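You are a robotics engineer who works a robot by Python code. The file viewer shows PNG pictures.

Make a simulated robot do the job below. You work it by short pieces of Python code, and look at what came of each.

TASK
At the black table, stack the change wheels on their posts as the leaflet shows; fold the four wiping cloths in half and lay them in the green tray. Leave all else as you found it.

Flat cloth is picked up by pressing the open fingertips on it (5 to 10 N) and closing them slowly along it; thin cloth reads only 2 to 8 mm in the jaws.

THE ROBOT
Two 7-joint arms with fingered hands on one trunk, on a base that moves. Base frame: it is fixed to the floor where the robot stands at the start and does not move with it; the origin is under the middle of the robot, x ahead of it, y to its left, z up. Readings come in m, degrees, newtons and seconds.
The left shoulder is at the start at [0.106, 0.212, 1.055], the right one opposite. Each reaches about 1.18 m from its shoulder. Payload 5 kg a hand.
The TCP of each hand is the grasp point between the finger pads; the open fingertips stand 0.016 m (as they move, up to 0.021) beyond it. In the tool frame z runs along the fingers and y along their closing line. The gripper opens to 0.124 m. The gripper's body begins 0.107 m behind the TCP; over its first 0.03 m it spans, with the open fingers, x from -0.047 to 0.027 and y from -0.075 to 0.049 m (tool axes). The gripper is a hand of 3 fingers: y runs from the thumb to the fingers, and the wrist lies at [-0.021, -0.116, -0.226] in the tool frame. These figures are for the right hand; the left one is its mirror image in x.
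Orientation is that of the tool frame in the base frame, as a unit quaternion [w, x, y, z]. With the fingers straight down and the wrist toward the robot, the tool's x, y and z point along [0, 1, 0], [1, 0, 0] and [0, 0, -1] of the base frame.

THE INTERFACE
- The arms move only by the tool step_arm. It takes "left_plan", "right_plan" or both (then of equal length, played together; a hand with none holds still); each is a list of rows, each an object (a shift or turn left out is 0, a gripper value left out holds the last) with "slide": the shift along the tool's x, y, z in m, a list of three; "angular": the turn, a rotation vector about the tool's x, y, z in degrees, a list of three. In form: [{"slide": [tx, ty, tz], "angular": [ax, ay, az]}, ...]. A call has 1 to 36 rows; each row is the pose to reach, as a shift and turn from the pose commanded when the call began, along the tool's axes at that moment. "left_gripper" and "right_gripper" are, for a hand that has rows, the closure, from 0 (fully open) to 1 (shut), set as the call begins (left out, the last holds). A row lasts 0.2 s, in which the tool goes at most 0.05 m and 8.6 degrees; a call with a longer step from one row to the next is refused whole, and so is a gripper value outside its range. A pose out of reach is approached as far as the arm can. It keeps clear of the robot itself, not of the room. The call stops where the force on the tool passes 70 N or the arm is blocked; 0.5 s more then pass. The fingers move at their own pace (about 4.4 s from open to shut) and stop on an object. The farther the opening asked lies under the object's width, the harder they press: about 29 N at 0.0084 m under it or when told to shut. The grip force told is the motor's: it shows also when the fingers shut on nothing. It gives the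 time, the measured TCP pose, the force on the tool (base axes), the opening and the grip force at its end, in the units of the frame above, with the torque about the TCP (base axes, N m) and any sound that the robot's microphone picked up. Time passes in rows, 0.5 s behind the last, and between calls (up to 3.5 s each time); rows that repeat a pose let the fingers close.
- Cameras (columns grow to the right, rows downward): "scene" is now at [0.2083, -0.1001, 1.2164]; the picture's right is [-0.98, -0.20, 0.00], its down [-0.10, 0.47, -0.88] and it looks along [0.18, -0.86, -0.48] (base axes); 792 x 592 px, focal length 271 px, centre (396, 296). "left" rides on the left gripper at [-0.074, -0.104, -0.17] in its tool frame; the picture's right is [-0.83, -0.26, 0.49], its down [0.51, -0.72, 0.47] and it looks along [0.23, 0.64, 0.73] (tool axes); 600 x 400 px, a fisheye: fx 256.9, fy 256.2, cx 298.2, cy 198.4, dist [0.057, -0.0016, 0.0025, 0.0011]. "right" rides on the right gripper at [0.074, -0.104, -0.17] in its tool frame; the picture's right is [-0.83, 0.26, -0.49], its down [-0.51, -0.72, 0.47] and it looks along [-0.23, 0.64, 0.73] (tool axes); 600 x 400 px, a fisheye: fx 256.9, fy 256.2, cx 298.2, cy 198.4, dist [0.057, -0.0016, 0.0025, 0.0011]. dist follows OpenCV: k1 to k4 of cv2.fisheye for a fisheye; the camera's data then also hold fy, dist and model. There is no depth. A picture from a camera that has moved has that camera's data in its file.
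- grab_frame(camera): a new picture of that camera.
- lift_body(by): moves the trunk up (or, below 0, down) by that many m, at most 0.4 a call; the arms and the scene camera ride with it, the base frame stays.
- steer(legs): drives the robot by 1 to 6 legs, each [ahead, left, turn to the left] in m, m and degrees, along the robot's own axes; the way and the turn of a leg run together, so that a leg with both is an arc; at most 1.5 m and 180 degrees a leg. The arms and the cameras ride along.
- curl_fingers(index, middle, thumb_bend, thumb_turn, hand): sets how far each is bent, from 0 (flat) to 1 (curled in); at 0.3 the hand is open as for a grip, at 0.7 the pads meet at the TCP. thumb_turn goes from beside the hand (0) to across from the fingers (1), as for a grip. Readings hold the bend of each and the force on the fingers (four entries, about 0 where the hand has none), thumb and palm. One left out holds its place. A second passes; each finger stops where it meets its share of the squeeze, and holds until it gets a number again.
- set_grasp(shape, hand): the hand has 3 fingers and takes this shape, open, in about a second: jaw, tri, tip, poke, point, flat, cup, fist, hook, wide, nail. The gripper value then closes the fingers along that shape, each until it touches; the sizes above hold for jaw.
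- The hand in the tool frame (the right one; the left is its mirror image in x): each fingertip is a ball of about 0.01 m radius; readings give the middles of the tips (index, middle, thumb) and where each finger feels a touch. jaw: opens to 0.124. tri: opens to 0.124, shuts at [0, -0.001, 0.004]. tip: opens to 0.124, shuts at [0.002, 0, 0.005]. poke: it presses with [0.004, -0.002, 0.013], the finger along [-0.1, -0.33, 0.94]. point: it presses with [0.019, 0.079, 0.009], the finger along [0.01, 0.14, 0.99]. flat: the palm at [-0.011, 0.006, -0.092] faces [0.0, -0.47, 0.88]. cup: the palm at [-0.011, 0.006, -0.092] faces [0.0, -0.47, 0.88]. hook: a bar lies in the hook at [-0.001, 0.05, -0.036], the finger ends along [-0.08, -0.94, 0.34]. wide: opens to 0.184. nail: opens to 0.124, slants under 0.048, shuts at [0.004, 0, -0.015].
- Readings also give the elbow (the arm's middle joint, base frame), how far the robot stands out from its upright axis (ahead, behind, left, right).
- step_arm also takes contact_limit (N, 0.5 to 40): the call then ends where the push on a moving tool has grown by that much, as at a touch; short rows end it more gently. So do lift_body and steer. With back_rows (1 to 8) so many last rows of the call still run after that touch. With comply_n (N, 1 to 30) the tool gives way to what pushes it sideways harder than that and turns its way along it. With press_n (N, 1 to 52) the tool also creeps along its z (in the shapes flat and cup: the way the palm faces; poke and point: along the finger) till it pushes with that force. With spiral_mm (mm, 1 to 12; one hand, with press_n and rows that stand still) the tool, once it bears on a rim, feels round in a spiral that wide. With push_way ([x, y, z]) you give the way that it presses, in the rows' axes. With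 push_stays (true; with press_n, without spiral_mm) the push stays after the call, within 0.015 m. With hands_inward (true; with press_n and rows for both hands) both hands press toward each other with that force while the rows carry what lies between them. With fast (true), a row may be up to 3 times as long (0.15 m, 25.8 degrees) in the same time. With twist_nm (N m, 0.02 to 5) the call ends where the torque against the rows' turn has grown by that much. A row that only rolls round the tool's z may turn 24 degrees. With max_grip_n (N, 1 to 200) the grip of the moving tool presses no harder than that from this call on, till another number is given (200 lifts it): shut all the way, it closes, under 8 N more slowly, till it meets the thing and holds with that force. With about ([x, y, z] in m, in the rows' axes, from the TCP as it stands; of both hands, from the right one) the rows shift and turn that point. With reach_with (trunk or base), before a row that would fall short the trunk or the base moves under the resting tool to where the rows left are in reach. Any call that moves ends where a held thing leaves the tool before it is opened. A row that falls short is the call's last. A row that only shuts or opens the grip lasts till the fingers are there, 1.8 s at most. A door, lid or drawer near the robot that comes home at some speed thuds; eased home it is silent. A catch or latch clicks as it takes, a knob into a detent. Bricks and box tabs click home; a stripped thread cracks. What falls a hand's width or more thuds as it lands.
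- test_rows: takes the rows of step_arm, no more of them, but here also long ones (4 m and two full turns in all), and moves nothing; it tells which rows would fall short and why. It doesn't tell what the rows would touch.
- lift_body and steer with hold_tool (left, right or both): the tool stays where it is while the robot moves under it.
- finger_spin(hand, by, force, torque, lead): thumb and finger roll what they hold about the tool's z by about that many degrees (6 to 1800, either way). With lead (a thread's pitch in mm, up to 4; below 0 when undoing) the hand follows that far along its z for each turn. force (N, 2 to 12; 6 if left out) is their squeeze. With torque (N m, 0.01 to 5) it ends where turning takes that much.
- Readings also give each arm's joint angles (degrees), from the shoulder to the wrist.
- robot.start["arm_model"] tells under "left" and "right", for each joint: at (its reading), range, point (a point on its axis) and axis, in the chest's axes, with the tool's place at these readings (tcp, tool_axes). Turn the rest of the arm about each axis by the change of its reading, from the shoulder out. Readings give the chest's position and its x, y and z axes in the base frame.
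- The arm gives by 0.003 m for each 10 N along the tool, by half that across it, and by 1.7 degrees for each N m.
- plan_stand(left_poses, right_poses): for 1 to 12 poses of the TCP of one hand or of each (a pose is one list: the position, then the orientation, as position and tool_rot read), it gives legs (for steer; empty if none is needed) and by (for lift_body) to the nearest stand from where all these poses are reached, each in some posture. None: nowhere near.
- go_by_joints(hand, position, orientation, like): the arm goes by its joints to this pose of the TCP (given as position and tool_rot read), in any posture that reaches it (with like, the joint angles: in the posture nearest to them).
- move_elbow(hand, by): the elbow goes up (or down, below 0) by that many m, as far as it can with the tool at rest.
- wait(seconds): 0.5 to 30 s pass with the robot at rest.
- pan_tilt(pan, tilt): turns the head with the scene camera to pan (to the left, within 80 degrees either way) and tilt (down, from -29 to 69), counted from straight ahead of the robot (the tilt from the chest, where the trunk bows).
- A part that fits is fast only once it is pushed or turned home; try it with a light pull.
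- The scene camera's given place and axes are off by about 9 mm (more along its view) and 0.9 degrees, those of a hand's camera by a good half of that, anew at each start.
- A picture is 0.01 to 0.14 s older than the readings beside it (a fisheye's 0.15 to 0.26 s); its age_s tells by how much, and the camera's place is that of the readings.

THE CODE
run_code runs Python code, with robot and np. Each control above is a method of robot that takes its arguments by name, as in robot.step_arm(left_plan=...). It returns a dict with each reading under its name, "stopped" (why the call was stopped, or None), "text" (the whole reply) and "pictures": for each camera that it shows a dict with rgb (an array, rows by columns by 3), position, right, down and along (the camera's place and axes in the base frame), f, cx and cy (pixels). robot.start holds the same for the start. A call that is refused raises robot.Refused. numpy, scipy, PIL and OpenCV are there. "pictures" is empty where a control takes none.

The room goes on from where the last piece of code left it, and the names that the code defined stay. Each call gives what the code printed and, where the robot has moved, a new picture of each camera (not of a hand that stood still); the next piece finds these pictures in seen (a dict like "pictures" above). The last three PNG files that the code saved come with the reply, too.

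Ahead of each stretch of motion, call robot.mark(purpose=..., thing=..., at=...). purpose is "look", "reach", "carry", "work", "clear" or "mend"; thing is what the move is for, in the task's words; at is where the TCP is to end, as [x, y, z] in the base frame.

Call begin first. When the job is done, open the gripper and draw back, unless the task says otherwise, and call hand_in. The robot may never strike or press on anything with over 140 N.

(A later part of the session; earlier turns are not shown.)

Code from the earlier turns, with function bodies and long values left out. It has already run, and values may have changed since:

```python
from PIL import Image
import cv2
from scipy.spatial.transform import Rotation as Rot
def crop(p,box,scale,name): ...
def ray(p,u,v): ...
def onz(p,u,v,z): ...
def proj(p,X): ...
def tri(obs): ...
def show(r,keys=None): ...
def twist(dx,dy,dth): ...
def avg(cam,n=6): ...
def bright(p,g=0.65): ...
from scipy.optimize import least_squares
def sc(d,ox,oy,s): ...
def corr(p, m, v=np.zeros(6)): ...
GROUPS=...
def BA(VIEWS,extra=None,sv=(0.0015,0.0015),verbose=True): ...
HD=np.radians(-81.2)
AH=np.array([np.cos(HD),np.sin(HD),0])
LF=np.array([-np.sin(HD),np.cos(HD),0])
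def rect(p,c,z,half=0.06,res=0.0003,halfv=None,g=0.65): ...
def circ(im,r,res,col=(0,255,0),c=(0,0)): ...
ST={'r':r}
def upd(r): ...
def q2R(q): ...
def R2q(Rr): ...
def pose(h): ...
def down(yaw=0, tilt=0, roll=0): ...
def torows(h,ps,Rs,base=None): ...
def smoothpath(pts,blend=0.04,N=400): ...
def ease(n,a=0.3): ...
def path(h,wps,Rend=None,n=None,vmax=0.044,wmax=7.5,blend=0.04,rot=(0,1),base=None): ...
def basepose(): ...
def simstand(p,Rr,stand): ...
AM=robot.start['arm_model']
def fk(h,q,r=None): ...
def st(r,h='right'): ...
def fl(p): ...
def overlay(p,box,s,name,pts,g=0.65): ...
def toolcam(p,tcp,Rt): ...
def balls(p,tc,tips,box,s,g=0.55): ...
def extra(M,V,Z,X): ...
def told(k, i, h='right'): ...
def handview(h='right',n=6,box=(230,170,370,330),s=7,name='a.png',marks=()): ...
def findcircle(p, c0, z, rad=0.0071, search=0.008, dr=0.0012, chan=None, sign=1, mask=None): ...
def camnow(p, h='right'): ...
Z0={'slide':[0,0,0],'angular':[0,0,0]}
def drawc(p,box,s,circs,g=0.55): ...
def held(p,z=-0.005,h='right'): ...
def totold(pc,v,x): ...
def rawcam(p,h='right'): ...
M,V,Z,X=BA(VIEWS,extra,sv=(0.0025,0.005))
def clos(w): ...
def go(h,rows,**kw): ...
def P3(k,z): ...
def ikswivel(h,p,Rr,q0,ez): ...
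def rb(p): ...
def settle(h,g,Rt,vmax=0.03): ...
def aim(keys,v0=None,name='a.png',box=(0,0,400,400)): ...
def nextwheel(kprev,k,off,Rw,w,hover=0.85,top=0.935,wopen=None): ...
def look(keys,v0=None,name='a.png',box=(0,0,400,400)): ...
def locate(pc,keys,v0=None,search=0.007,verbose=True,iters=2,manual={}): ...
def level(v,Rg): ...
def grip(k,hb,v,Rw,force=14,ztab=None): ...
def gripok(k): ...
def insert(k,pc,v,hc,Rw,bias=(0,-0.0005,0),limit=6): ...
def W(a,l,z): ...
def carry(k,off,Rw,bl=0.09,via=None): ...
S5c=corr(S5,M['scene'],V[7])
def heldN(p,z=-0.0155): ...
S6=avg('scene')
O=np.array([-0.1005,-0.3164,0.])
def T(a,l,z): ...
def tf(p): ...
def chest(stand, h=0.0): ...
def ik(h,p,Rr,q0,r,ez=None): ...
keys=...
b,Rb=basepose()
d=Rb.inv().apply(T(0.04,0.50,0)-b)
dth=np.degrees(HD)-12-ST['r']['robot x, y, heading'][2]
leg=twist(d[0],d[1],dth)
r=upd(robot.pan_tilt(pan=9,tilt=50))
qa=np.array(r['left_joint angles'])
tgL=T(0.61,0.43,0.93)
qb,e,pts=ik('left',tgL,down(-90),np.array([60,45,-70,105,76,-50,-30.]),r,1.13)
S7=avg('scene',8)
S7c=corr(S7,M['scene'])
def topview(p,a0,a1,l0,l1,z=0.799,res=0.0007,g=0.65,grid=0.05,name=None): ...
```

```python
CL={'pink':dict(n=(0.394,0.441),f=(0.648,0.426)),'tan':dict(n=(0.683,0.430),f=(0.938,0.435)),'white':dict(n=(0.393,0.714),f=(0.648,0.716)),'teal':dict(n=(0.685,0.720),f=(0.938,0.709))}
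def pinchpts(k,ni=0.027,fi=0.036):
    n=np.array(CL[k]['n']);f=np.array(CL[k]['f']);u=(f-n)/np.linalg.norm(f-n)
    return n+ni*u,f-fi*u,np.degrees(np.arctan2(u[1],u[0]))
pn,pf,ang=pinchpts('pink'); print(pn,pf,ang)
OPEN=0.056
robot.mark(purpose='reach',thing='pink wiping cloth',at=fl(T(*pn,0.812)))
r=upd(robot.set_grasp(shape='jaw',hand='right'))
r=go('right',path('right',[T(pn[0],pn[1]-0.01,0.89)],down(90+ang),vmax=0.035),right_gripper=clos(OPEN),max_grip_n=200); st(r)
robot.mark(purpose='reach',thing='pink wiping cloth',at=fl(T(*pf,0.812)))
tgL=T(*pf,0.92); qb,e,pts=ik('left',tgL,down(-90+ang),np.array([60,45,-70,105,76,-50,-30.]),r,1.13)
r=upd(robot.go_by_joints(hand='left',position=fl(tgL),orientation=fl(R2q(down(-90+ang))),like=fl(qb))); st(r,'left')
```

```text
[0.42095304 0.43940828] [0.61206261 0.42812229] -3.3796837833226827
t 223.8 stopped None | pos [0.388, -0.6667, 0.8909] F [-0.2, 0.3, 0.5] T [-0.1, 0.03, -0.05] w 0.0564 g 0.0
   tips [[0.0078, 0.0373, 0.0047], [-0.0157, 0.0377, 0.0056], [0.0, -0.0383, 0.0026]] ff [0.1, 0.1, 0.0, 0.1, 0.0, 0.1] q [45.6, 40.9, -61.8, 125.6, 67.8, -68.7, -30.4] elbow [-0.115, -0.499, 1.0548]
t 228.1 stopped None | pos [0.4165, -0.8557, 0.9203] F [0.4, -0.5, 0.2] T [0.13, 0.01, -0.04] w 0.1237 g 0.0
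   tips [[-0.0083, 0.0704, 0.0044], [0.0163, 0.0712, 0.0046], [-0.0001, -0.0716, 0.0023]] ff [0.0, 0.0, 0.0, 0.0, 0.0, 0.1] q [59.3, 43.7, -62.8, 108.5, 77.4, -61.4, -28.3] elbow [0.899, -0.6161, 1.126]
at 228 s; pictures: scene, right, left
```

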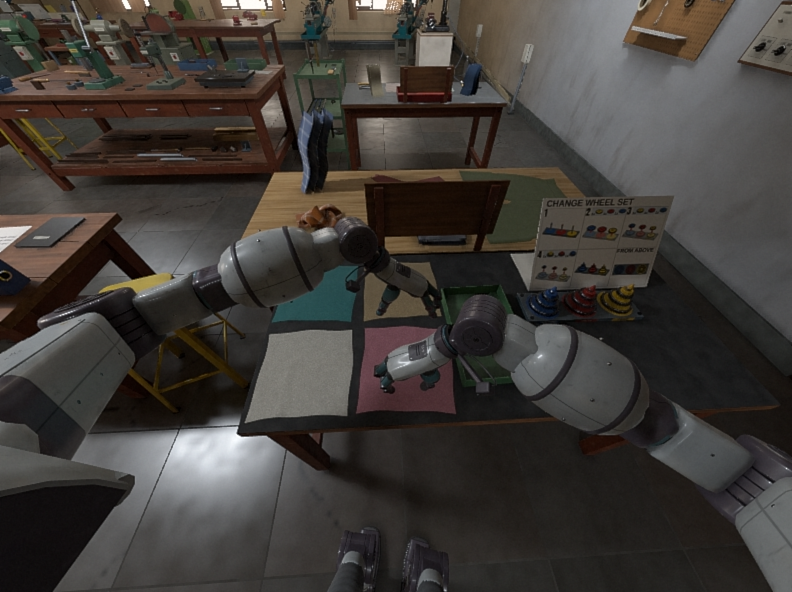

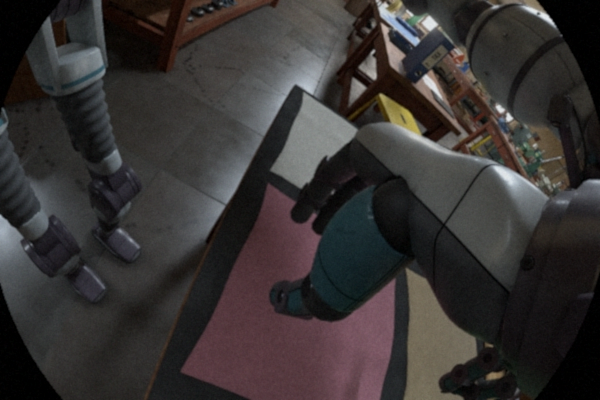

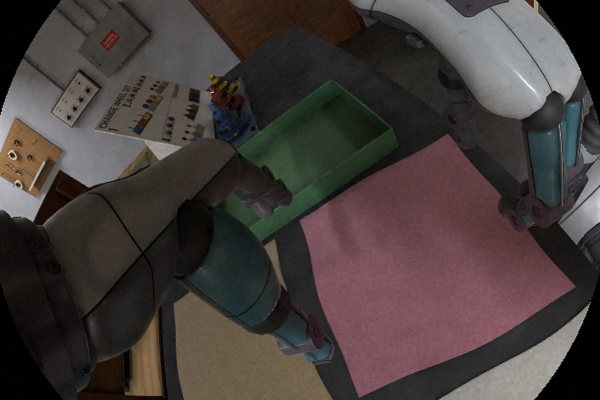

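```python
pR=camnow(avg('right',6),'right'); pL=camnow(avg('left',6),'left')
overlay(pR,(150,70,450,400),4,'a.png',{k:X[k] for k in GROUPS['cloth']+['cNL']})
overlay(pL,(240,60,600,400),3.8,'b.png',{k:X[k] for k in GROUPS['cloth']+GROUPS['tray']})
```

```text
at 228 s; pictures: a.png, b.png
```

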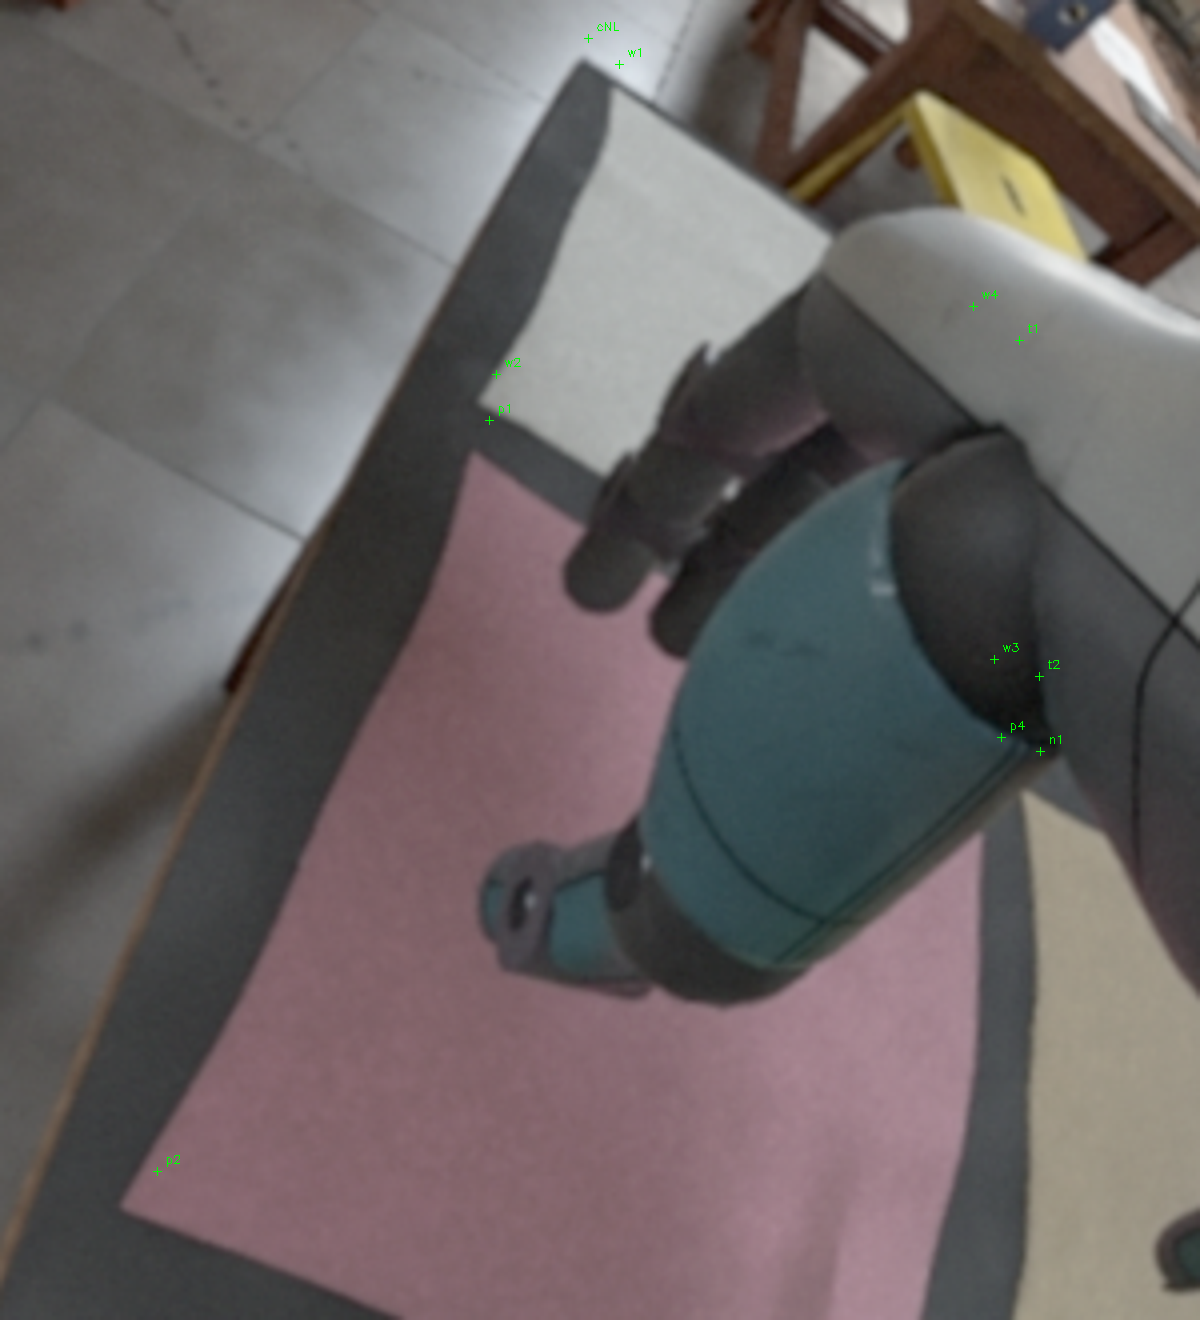

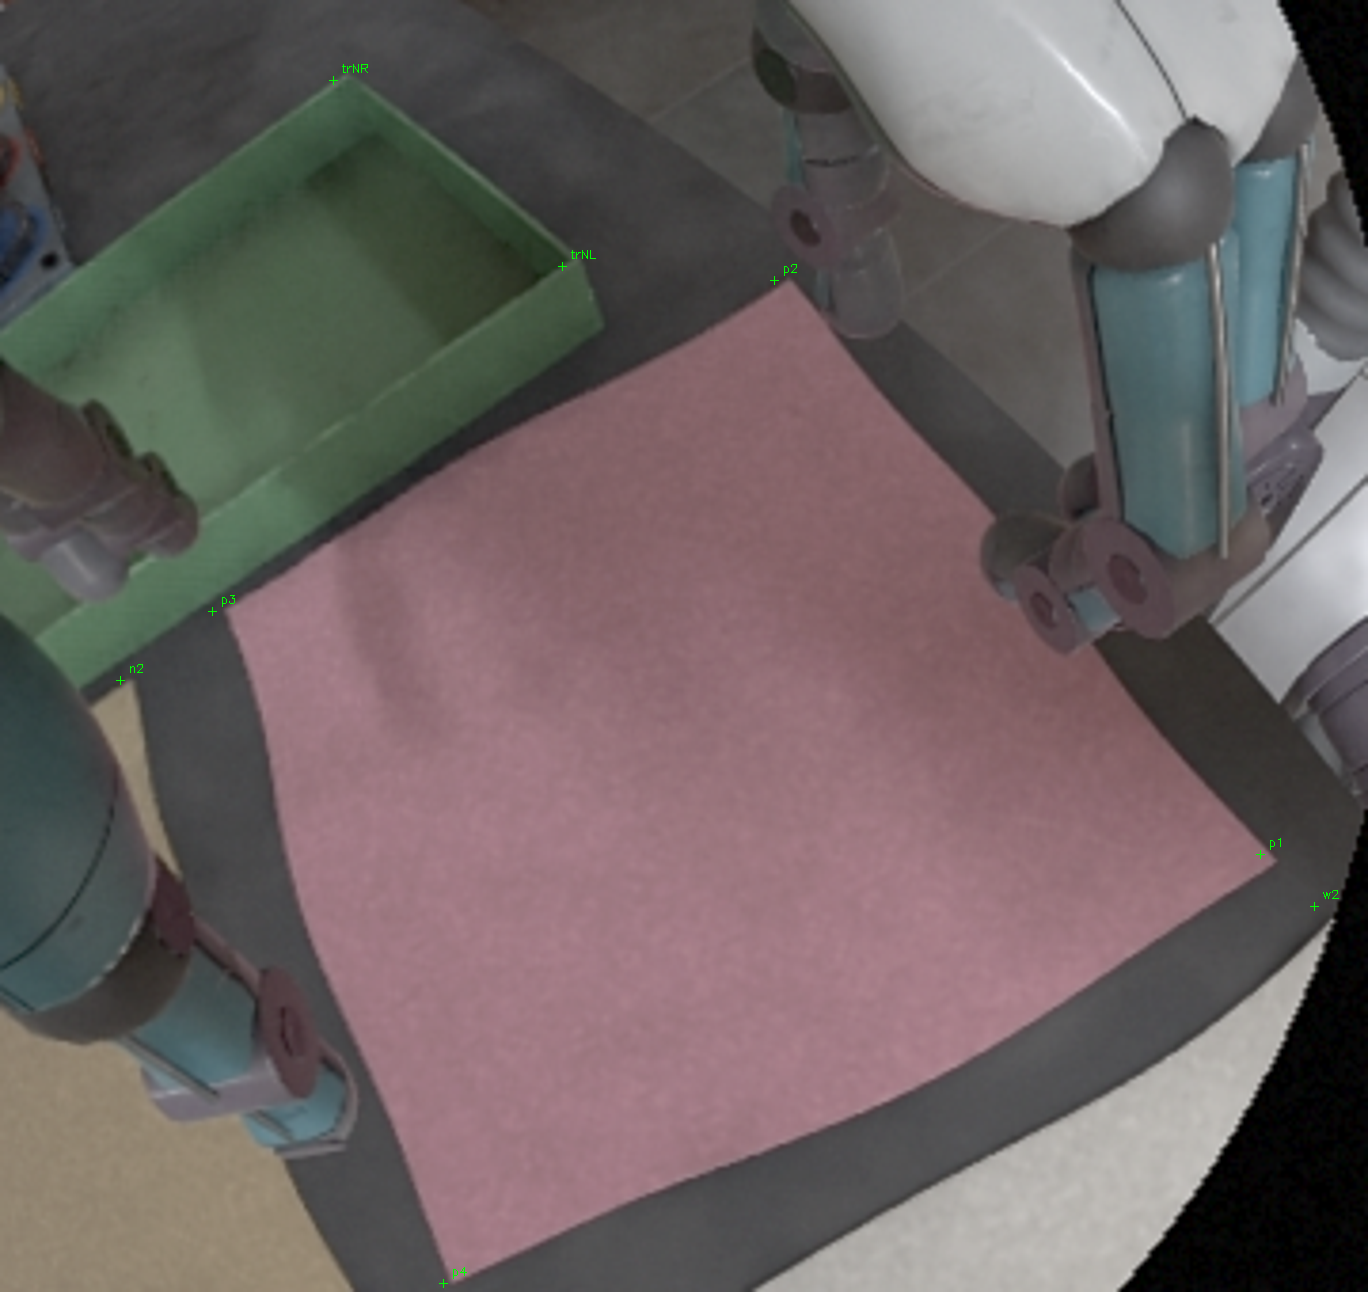

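```python
fr=sc(dict(cNL=(583,58),w1=(610,88),w2=(478,403),p1=(473,450),p2=(120,1207),n1=(1021,790)),150,70,4)
fl_=sc(dict(p1=(1277,860),p2=(792,278),p3=(226,608),p4=(452,1283),n2=(134,680),trNR=(350,74),trNL=(581,262)),240,60,3.8)
vR,_=locate(pR,[],np.r_[0.010,0,0.006,np.radians([-0.2,-0.3,0.8])],manual=fr); vL,_=locate(pL,[],np.zeros(6),manual=fl_)
gR=totold(pR,vR,T(*pn,0.799)); gL=totold(pL,vL,T(*pf,0.799))
print(tf(gR).round(4),tf(gL).round(4))
def lev(v,Rw): return Rot.from_rotvec([v[3],v[4],0]).inv()*Rw
RR=lev(vR,down(90+ang-np.degrees(vR[5]))); RL=lev(vL,down(-90+ang-np.degrees(vL[5])))
def go2(pr,pl,**kw):
    t=robot.test_rows(right_plan=pr,left_plan=pl)
    if 'every row' not in t['text']: print('NOT MOVED:',t['text']); raise RuntimeError('out of reach')
    r=upd(robot.step_arm(right_plan=pr,left_plan=pl,**kw)); st(r); st(r,'left'); return r
r=go2(path('right',[gR+[0,0,0.05],gR+[0,0,0.023]],RR,n=10,blend=0.02),path('left',[gL+[0,0,0.05],gL+[0,0,0.023]],RL,n=10,blend=0.02),left_gripper=clos(OPEN))
```

```text
v [9.2 0.9 4. ] [-0.8  -0.43  0.86] {'cNL': (1.0, [-0.2, 0.3]), 'w1': (1.0, [0.7, -0.5]), 'w2': (1.0, [0.1, 0.3]), 'p1': (1.0, [-0.7, 0.2]), 'p2': (1.0, [-0.0, -0.1]), 'n1': (1.0, [0.3, -0.4])} missed {}
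v [-1.5 -1.8 -0.2] [-0.27  0.08  0.66] {'p1': (1.0, [-0.0, 0.0]), 'p2': (1.0, [0.1, 0.1]), 'p3': (1.0, [0.1, -0.3]), 'p4': (1.0, [0.3, 0.2]), 'n2': (1.0, [-0.1, -1.0]), 'trNR': (1.0, [-0.2, 0.1]), 'trNL': (1.0, [-0.2, 0.2])} missed {}
[0.4179 0.4276 0.7933] [0.608  0.4297 0.7986]
t 230.6 stopped None | pos [0.3862, -0.6638, 0.8158] F [-0.4, 0.5, 0.1] T [-0.1, -0.04, -0.06] w 0.0564 g 0.1
   tips [[0.0078, 0.0373, 0.0047], [-0.0157, 0.0377, 0.0056], [0.0, -0.0383, 0.0026]] ff [0.1, 0.0, 0.0, 0.0, 0.0, 0.1] q [41.4, 40.2, -64.2, 119.3, 65.4, -63.8, -35.5] elbow [-0.109, -0.477, 1.0349]
t 230.6 stopped None | pos [0.4168, -0.8515, 0.8219] F [0.1, -0.2, 0.3] T [0.08, -0.03, -0.01] w 0.0558 g 0.1
   tips [[-0.0075, 0.0378, 0.0055], [0.015, 0.0379, 0.0047], [-0.0004, -0.0373, 0.0034]] ff [0.0, 0.0, 0.1, 0.0, 0.1, 0.0] q [54.0, 41.6, -65.7, 101.5, 75.8, -55.3, -35.2] elbow [0.8863, -0.5978, 1.0909]
at 231 s; pictures: scene, right, left
```

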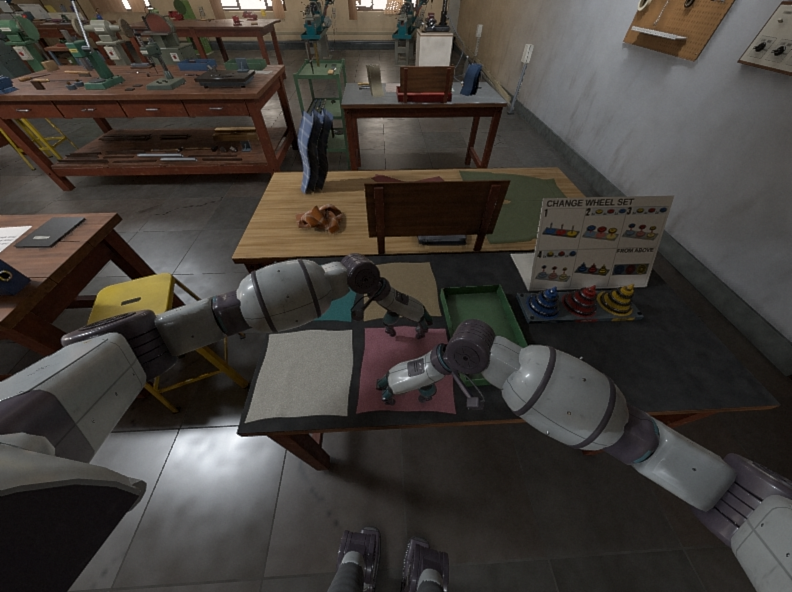

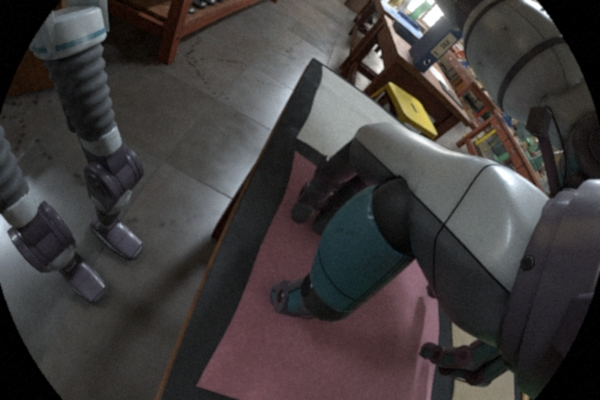

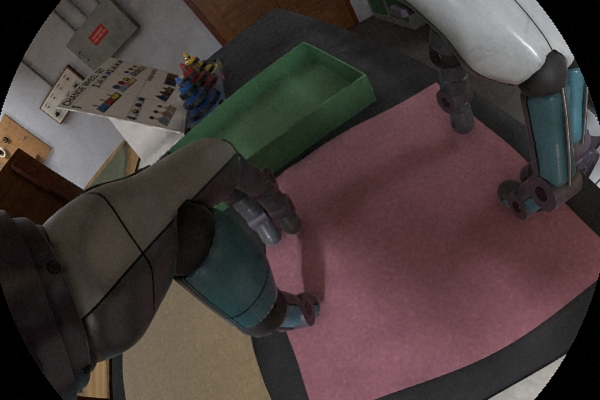

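```python
robot.mark(purpose='work',thing='pink wiping cloth',at=fl(gR+[0,0,0.013]))
row={'slide':[0,0,0.003],'angular':[0,0,0]}
r=upd(robot.step_arm(right_plan=[row]*6,left_plan=[row]*6,press_n=7)); st(r); st(r,'left')
```

```text
t 232.2 stopped None | pos [0.3858, -0.6637, 0.8102] F [-1.2, -0.5, 6.1] T [-0.17, 0.04, -0.13] w 0.0565 g 0.0
   tips [[0.0078, 0.0373, 0.0047], [-0.0157, 0.0377, 0.0056], [0.0, -0.0383, 0.0026]] ff [0.0, 0.0, 0.0, 0.0, 0.7, 0.1] q [41.1, 40.2, -64.4, 118.8, 65.2, -63.4, -35.9] elbow [-0.1092, -0.4761, 1.033]
   extra {'left_mean force': [0.29, -0.99, 6.08], 'left_touch': [None, None, [-0.0053, -0.0433, 0.0162]], 'right_mean force': [-0.98, -0.24, 6.59], 'right_touch': [None, None, [0.0047, -0.0442, 0.0165]]}
t 232.2 stopped None | pos [0.4166, -0.8513, 0.8134] F [-0.3, -0.2, 6.8] T [0.1, -0.29, -0.02] w 0.0559 g 0.0
   tips [[-0.009, 0.038, 0.0053], [0.015, 0.0379, 0.0047], [0.0002, -0.0378, 0.0038]] ff [0.0, 0.0, 0.1, 0.1, 1.1, 0.1] q [53.6, 41.2, -65.8, 100.7, 75.4, -55.0, -35.7] elbow [0.883, -0.5982, 1.088]
   extra {'left_mean force': [0.29, -0.99, 6.08], 'left_touch': [None, None, [-0.0053, -0.0433, 0.0162]], 'right_mean force': [-0.98, -0.24, 6.59], 'right_touch': [None, None, [0.0047, -0.0442, 0.0165]]}
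at 232 s; pictures: scene, right, left
```

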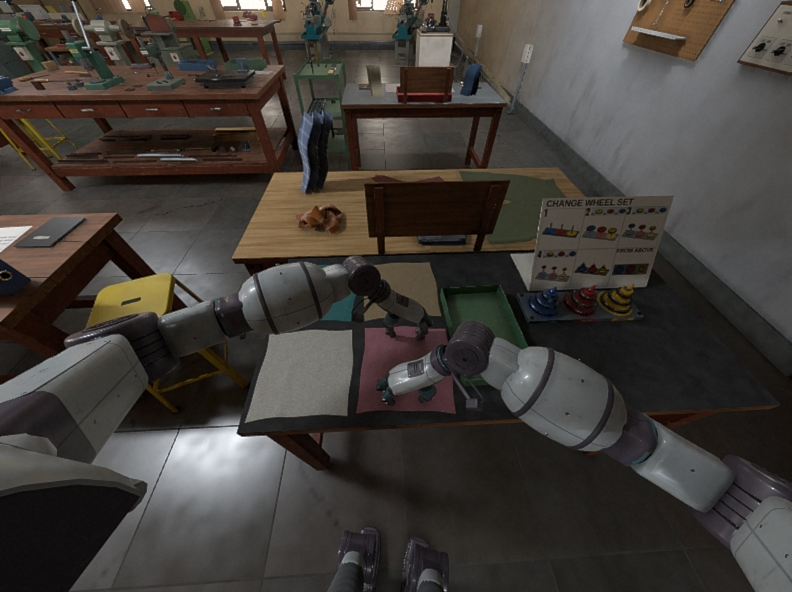

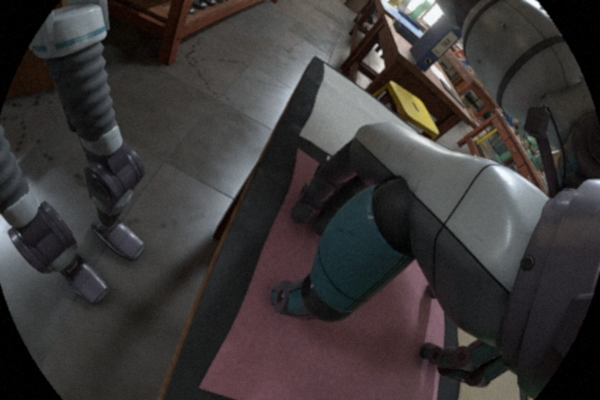

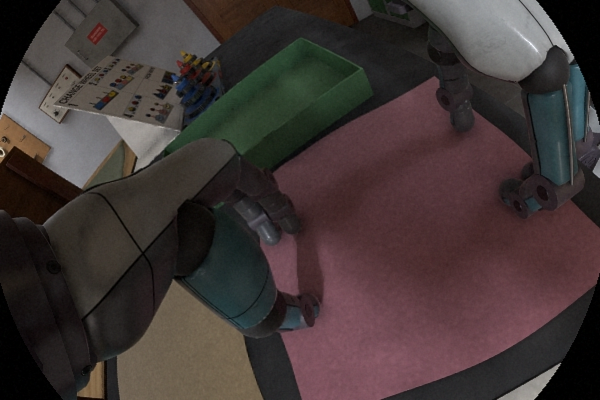

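```python
T0={'right':np.array([-0.10,-0.04,-0.06]),'left':np.array([0.08,-0.03,-0.01])}
def cop(h):
    r=ST['r']; F=np.array(r[h+'_contact_force']); t=np.array(r[h+'_ft_torque'])-T0[h]; Rt=pose(h)[1]
    x=np.array([-(t[1]+0.016*F[0])/F[2],(t[0]-0.016*F[1])/F[2],0]); return Rt.inv().apply(x)[:2].round(3)
print(cop('right'),cop('left'))
r=upd(robot.step_arm(right_plan=[{'slide':[0,0,0],'angular':[0.6,0,0]}]*3,left_plan=[{'slide':[0,0,0],'angular':[1.6,0,0]}]*3,press_n=7)); st(r); st(r,'left')
print(cop('right'),cop('left'))
```

```text
[-0.009 -0.011] [-0.    -0.039]
t 233.3 stopped None | pos [0.3861, -0.6637, 0.8105] F [-1.3, -0.1, 7.8] T [-0.01, -0.22, -0.05] w 0.0554 g 0.1
   tips [[0.0095, 0.0364, 0.0047], [-0.0157, 0.0362, 0.0049], [0.0, -0.0383, 0.0026]] ff [0.0, 0.0, 0.0, 0.0, 0.1, 0.0] q [41.2, 40.1, -64.4, 118.8, 65.0, -63.5, -35.8] elbow [-0.1081, -0.4761, 1.033]
   extra {'left_mean force': [0.24, 0.36, 5.23], 'right_mean force': [-1.26, 0.12, 7.48]}
t 233.3 stopped None | pos [0.4156, -0.8506, 0.8131] F [0.5, 0.9, 5.5] T [0.07, 0.23, -0.03] w 0.0559 g 0.0
   tips [[-0.0073, 0.0366, 0.0049], [0.0154, 0.0366, 0.0053], [-0.0001, -0.0395, 0.0047]] ff [0.1, 0.0, 0.0, 0.1, 0.0, 0.0] q [54.0, 40.8, -66.2, 100.6, 74.9, -55.8, -35.4] elbow [0.8811, -0.5999, 1.088]
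   extra {'left_mean force': [0.24, 0.36, 5.23], 'right_mean force': [-1.26, 0.12, 7.48]}
[0.01  0.027] [0.    0.049]
at 233 s; pictures: scene
```

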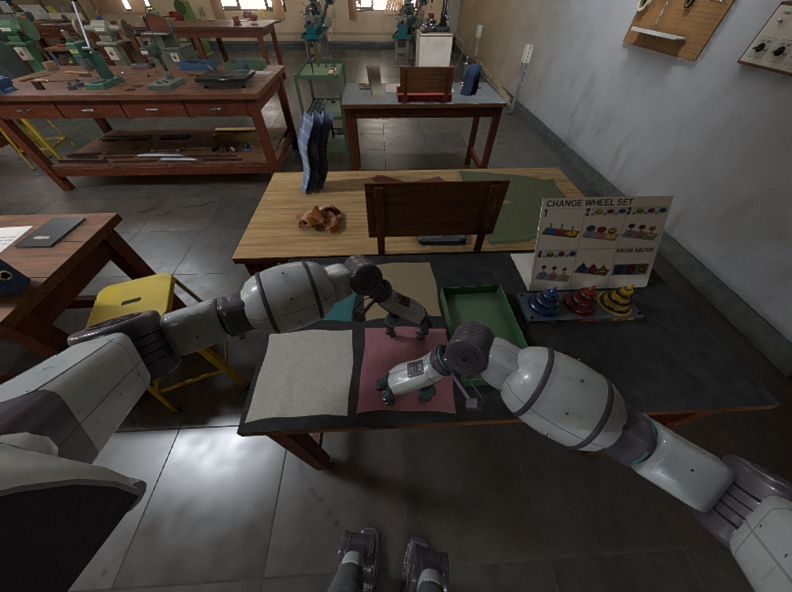

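```python
rr={'slide':[0,0,0],'angular':[-0.43,0,0]}; rl={'slide':[0,0,0],'angular':[-0.85,0,0]}
r=upd(robot.step_arm(right_plan=[rr]*12,left_plan=[rl]*12,press_n=7,right_gripper=1.0,left_gripper=1.0,max_grip_n=200)); st(r); st(r,'left')
print(cop('right'),cop('left'))
a=avg('right',4);c=avg('left',4)
crop(bright(a),(170,120,470,400),4,'a.png');crop(bright(c),(220,50,600,400),3.5,'b.png')
```

```text
t 236.2 stopped None | pos [0.3866, -0.6637, 0.8085] F [0.0, 0.3, 2.7] T [-0.08, -0.04, -0.07] w 0.0127 g 29.1
   tips [[0.0079, 0.0161, 0.0026], [-0.0137, -0.0055, 0.0009], [0.0027, -0.0016, -0.0036]] ff [0.1, 0.0, 0.0, 0.0, 0.0, 0.1] q [41.0, 40.1, -64.4, 118.6, 65.0, -63.3, -36.0] elbow [-0.1081, -0.475, 1.032]
   extra {'left_mean force': [0.46, 0.49, 7.62], 'left_touch': [None, None, [-0.0046, -0.0219, 0.0175]], 'right_mean force': [-1.35, 0.76, 6.14]}
t 236.2 stopped None | pos [0.4182, -0.8514, 0.814] F [4.8, 1.5, 8.8] T [0.18, -0.29, -0.03] w 0.0253 g 0.1
   tips [[-0.0083, 0.0365, 0.0049], [0.0149, 0.0279, 0.0049], [0.0002, -0.0174, 0.005]] ff [0.0, 0.1, 0.1, 0.1, 6.9, 0.0] q [53.9, 41.0, -66.0, 100.6, 75.1, -55.8, -35.6] elbow [0.882, -0.5999, 1.089]
   extra {'left_mean force': [0.46, 0.49, 7.62], 'left_touch': [None, None, [-0.0046, -0.0219, 0.0175]], 'right_mean force': [-1.35, 0.76, 6.14]}
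[0.006 0.   ] [-0.007 -0.021]
at 236 s; pictures: scene, right, left, a.png, b.png
```

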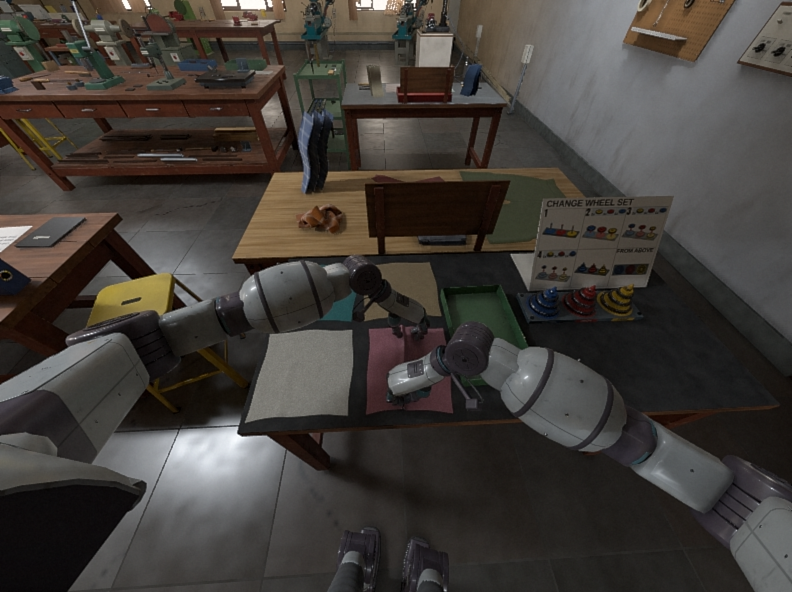

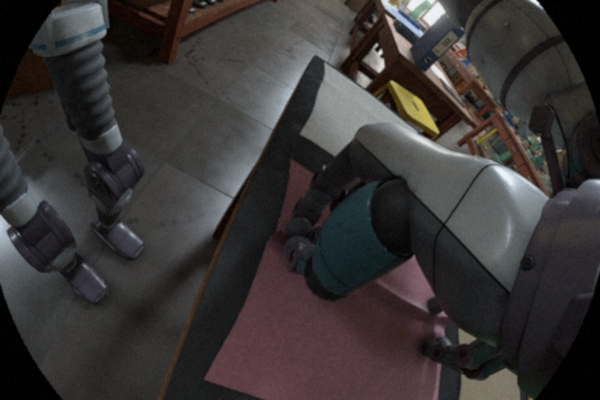

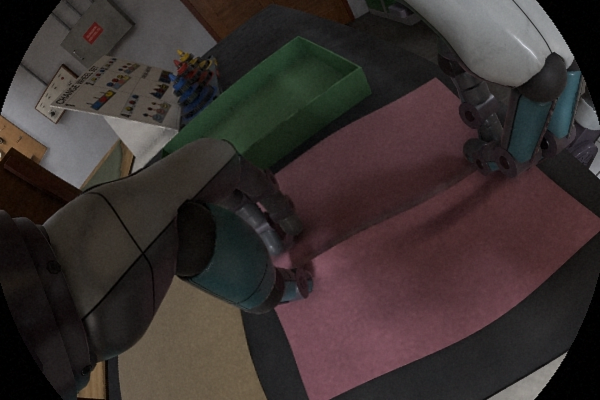

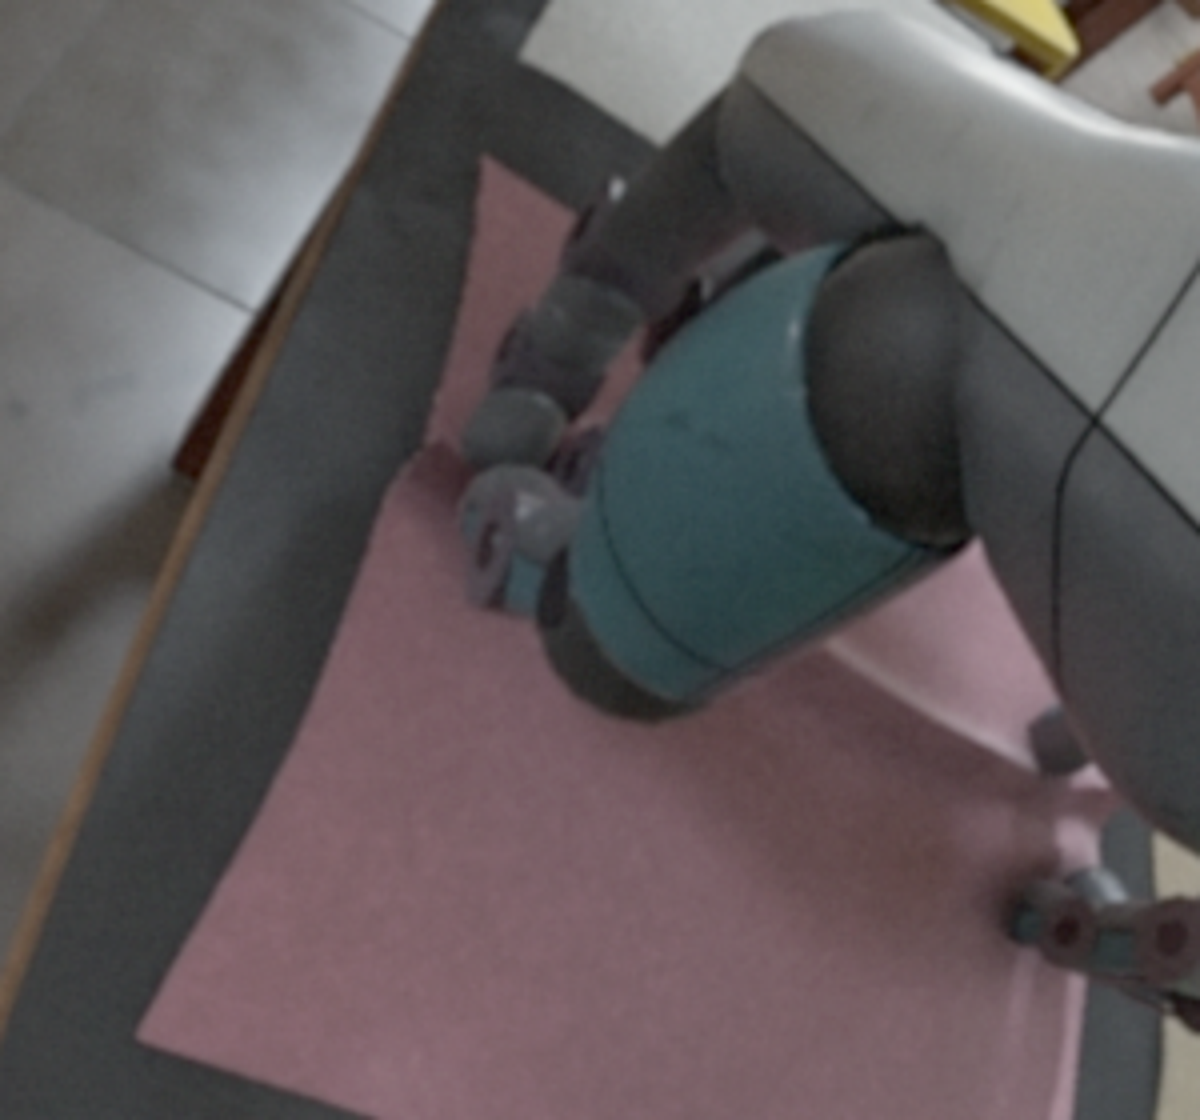

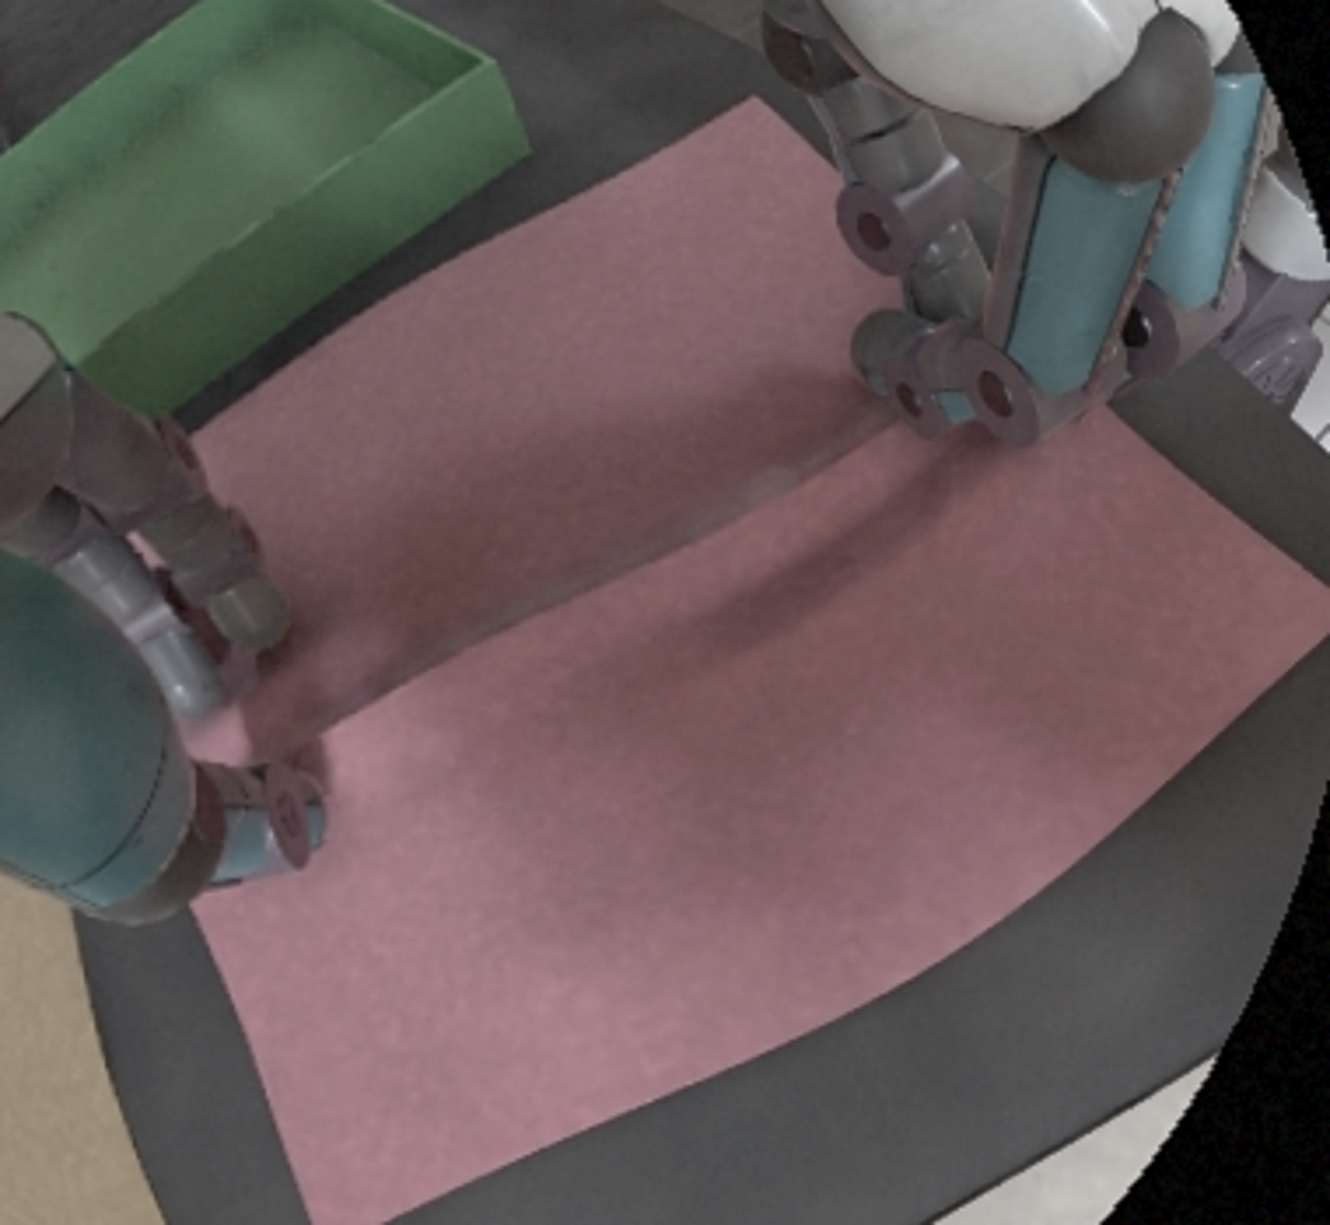

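```python
r=upd(robot.step_arm(left_plan=[Z0]*6,press_n=3.5,left_gripper=1.0)); st(r); st(r,'left')
a=avg('right',6);c=avg('left',6);s_=avg('scene',6)
crop(bright(a,0.5),(260,190,470,380),6,'a.png');crop(bright(c,0.5),(230,110,560,330),4,'b.png');crop(bright(s_,0.5),(350,300,470,425),9,'c.png')
```

```text
t 238.1 stopped None | pos [0.3867, -0.6634, 0.8099] F [-0.5, 0.9, 5.3] T [-0.1, -0.02, -0.07] w 0.0063 g 29.1
   tips [[0.0082, 0.0155, 0.0027], [-0.0137, -0.0055, 0.0009], [0.0031, -0.0009, -0.0023]] ff [0.0, 0.0, 0.1, 0.0, 0.1, 0.0] q [41.1, 40.1, -64.4, 118.8, 65.1, -63.3, -35.9] elbow [-0.1091, -0.4749, 1.0329]
   extra {'left_mean force': [0.93, 0.05, 3.95], 'right_mean force': [-0.39, 0.81, 4.97]}
t 238.1 stopped None | pos [0.4162, -0.8513, 0.8144] F [-0.1, -0.3, 4.0] T [0.12, 0.07, -0.04] w 0.0112 g 28.9
   tips [[-0.0095, 0.0242, 0.0035], [0.0156, 0.0191, 0.0025], [-0.0014, 0.0138, -0.0043]] ff [0.0, 0.0, 0.0, 0.0, 0.1, 0.1] q [53.7, 41.1, -65.8, 100.7, 75.3, -55.4, -36.0] elbow [0.8828, -0.5988, 1.0881]
   extra {'left_mean force': [0.93, 0.05, 3.95], 'right_mean force': [-0.39, 0.81, 4.97]}
at 238 s; pictures: scene, right, left, a.png, b.png, c.png
```

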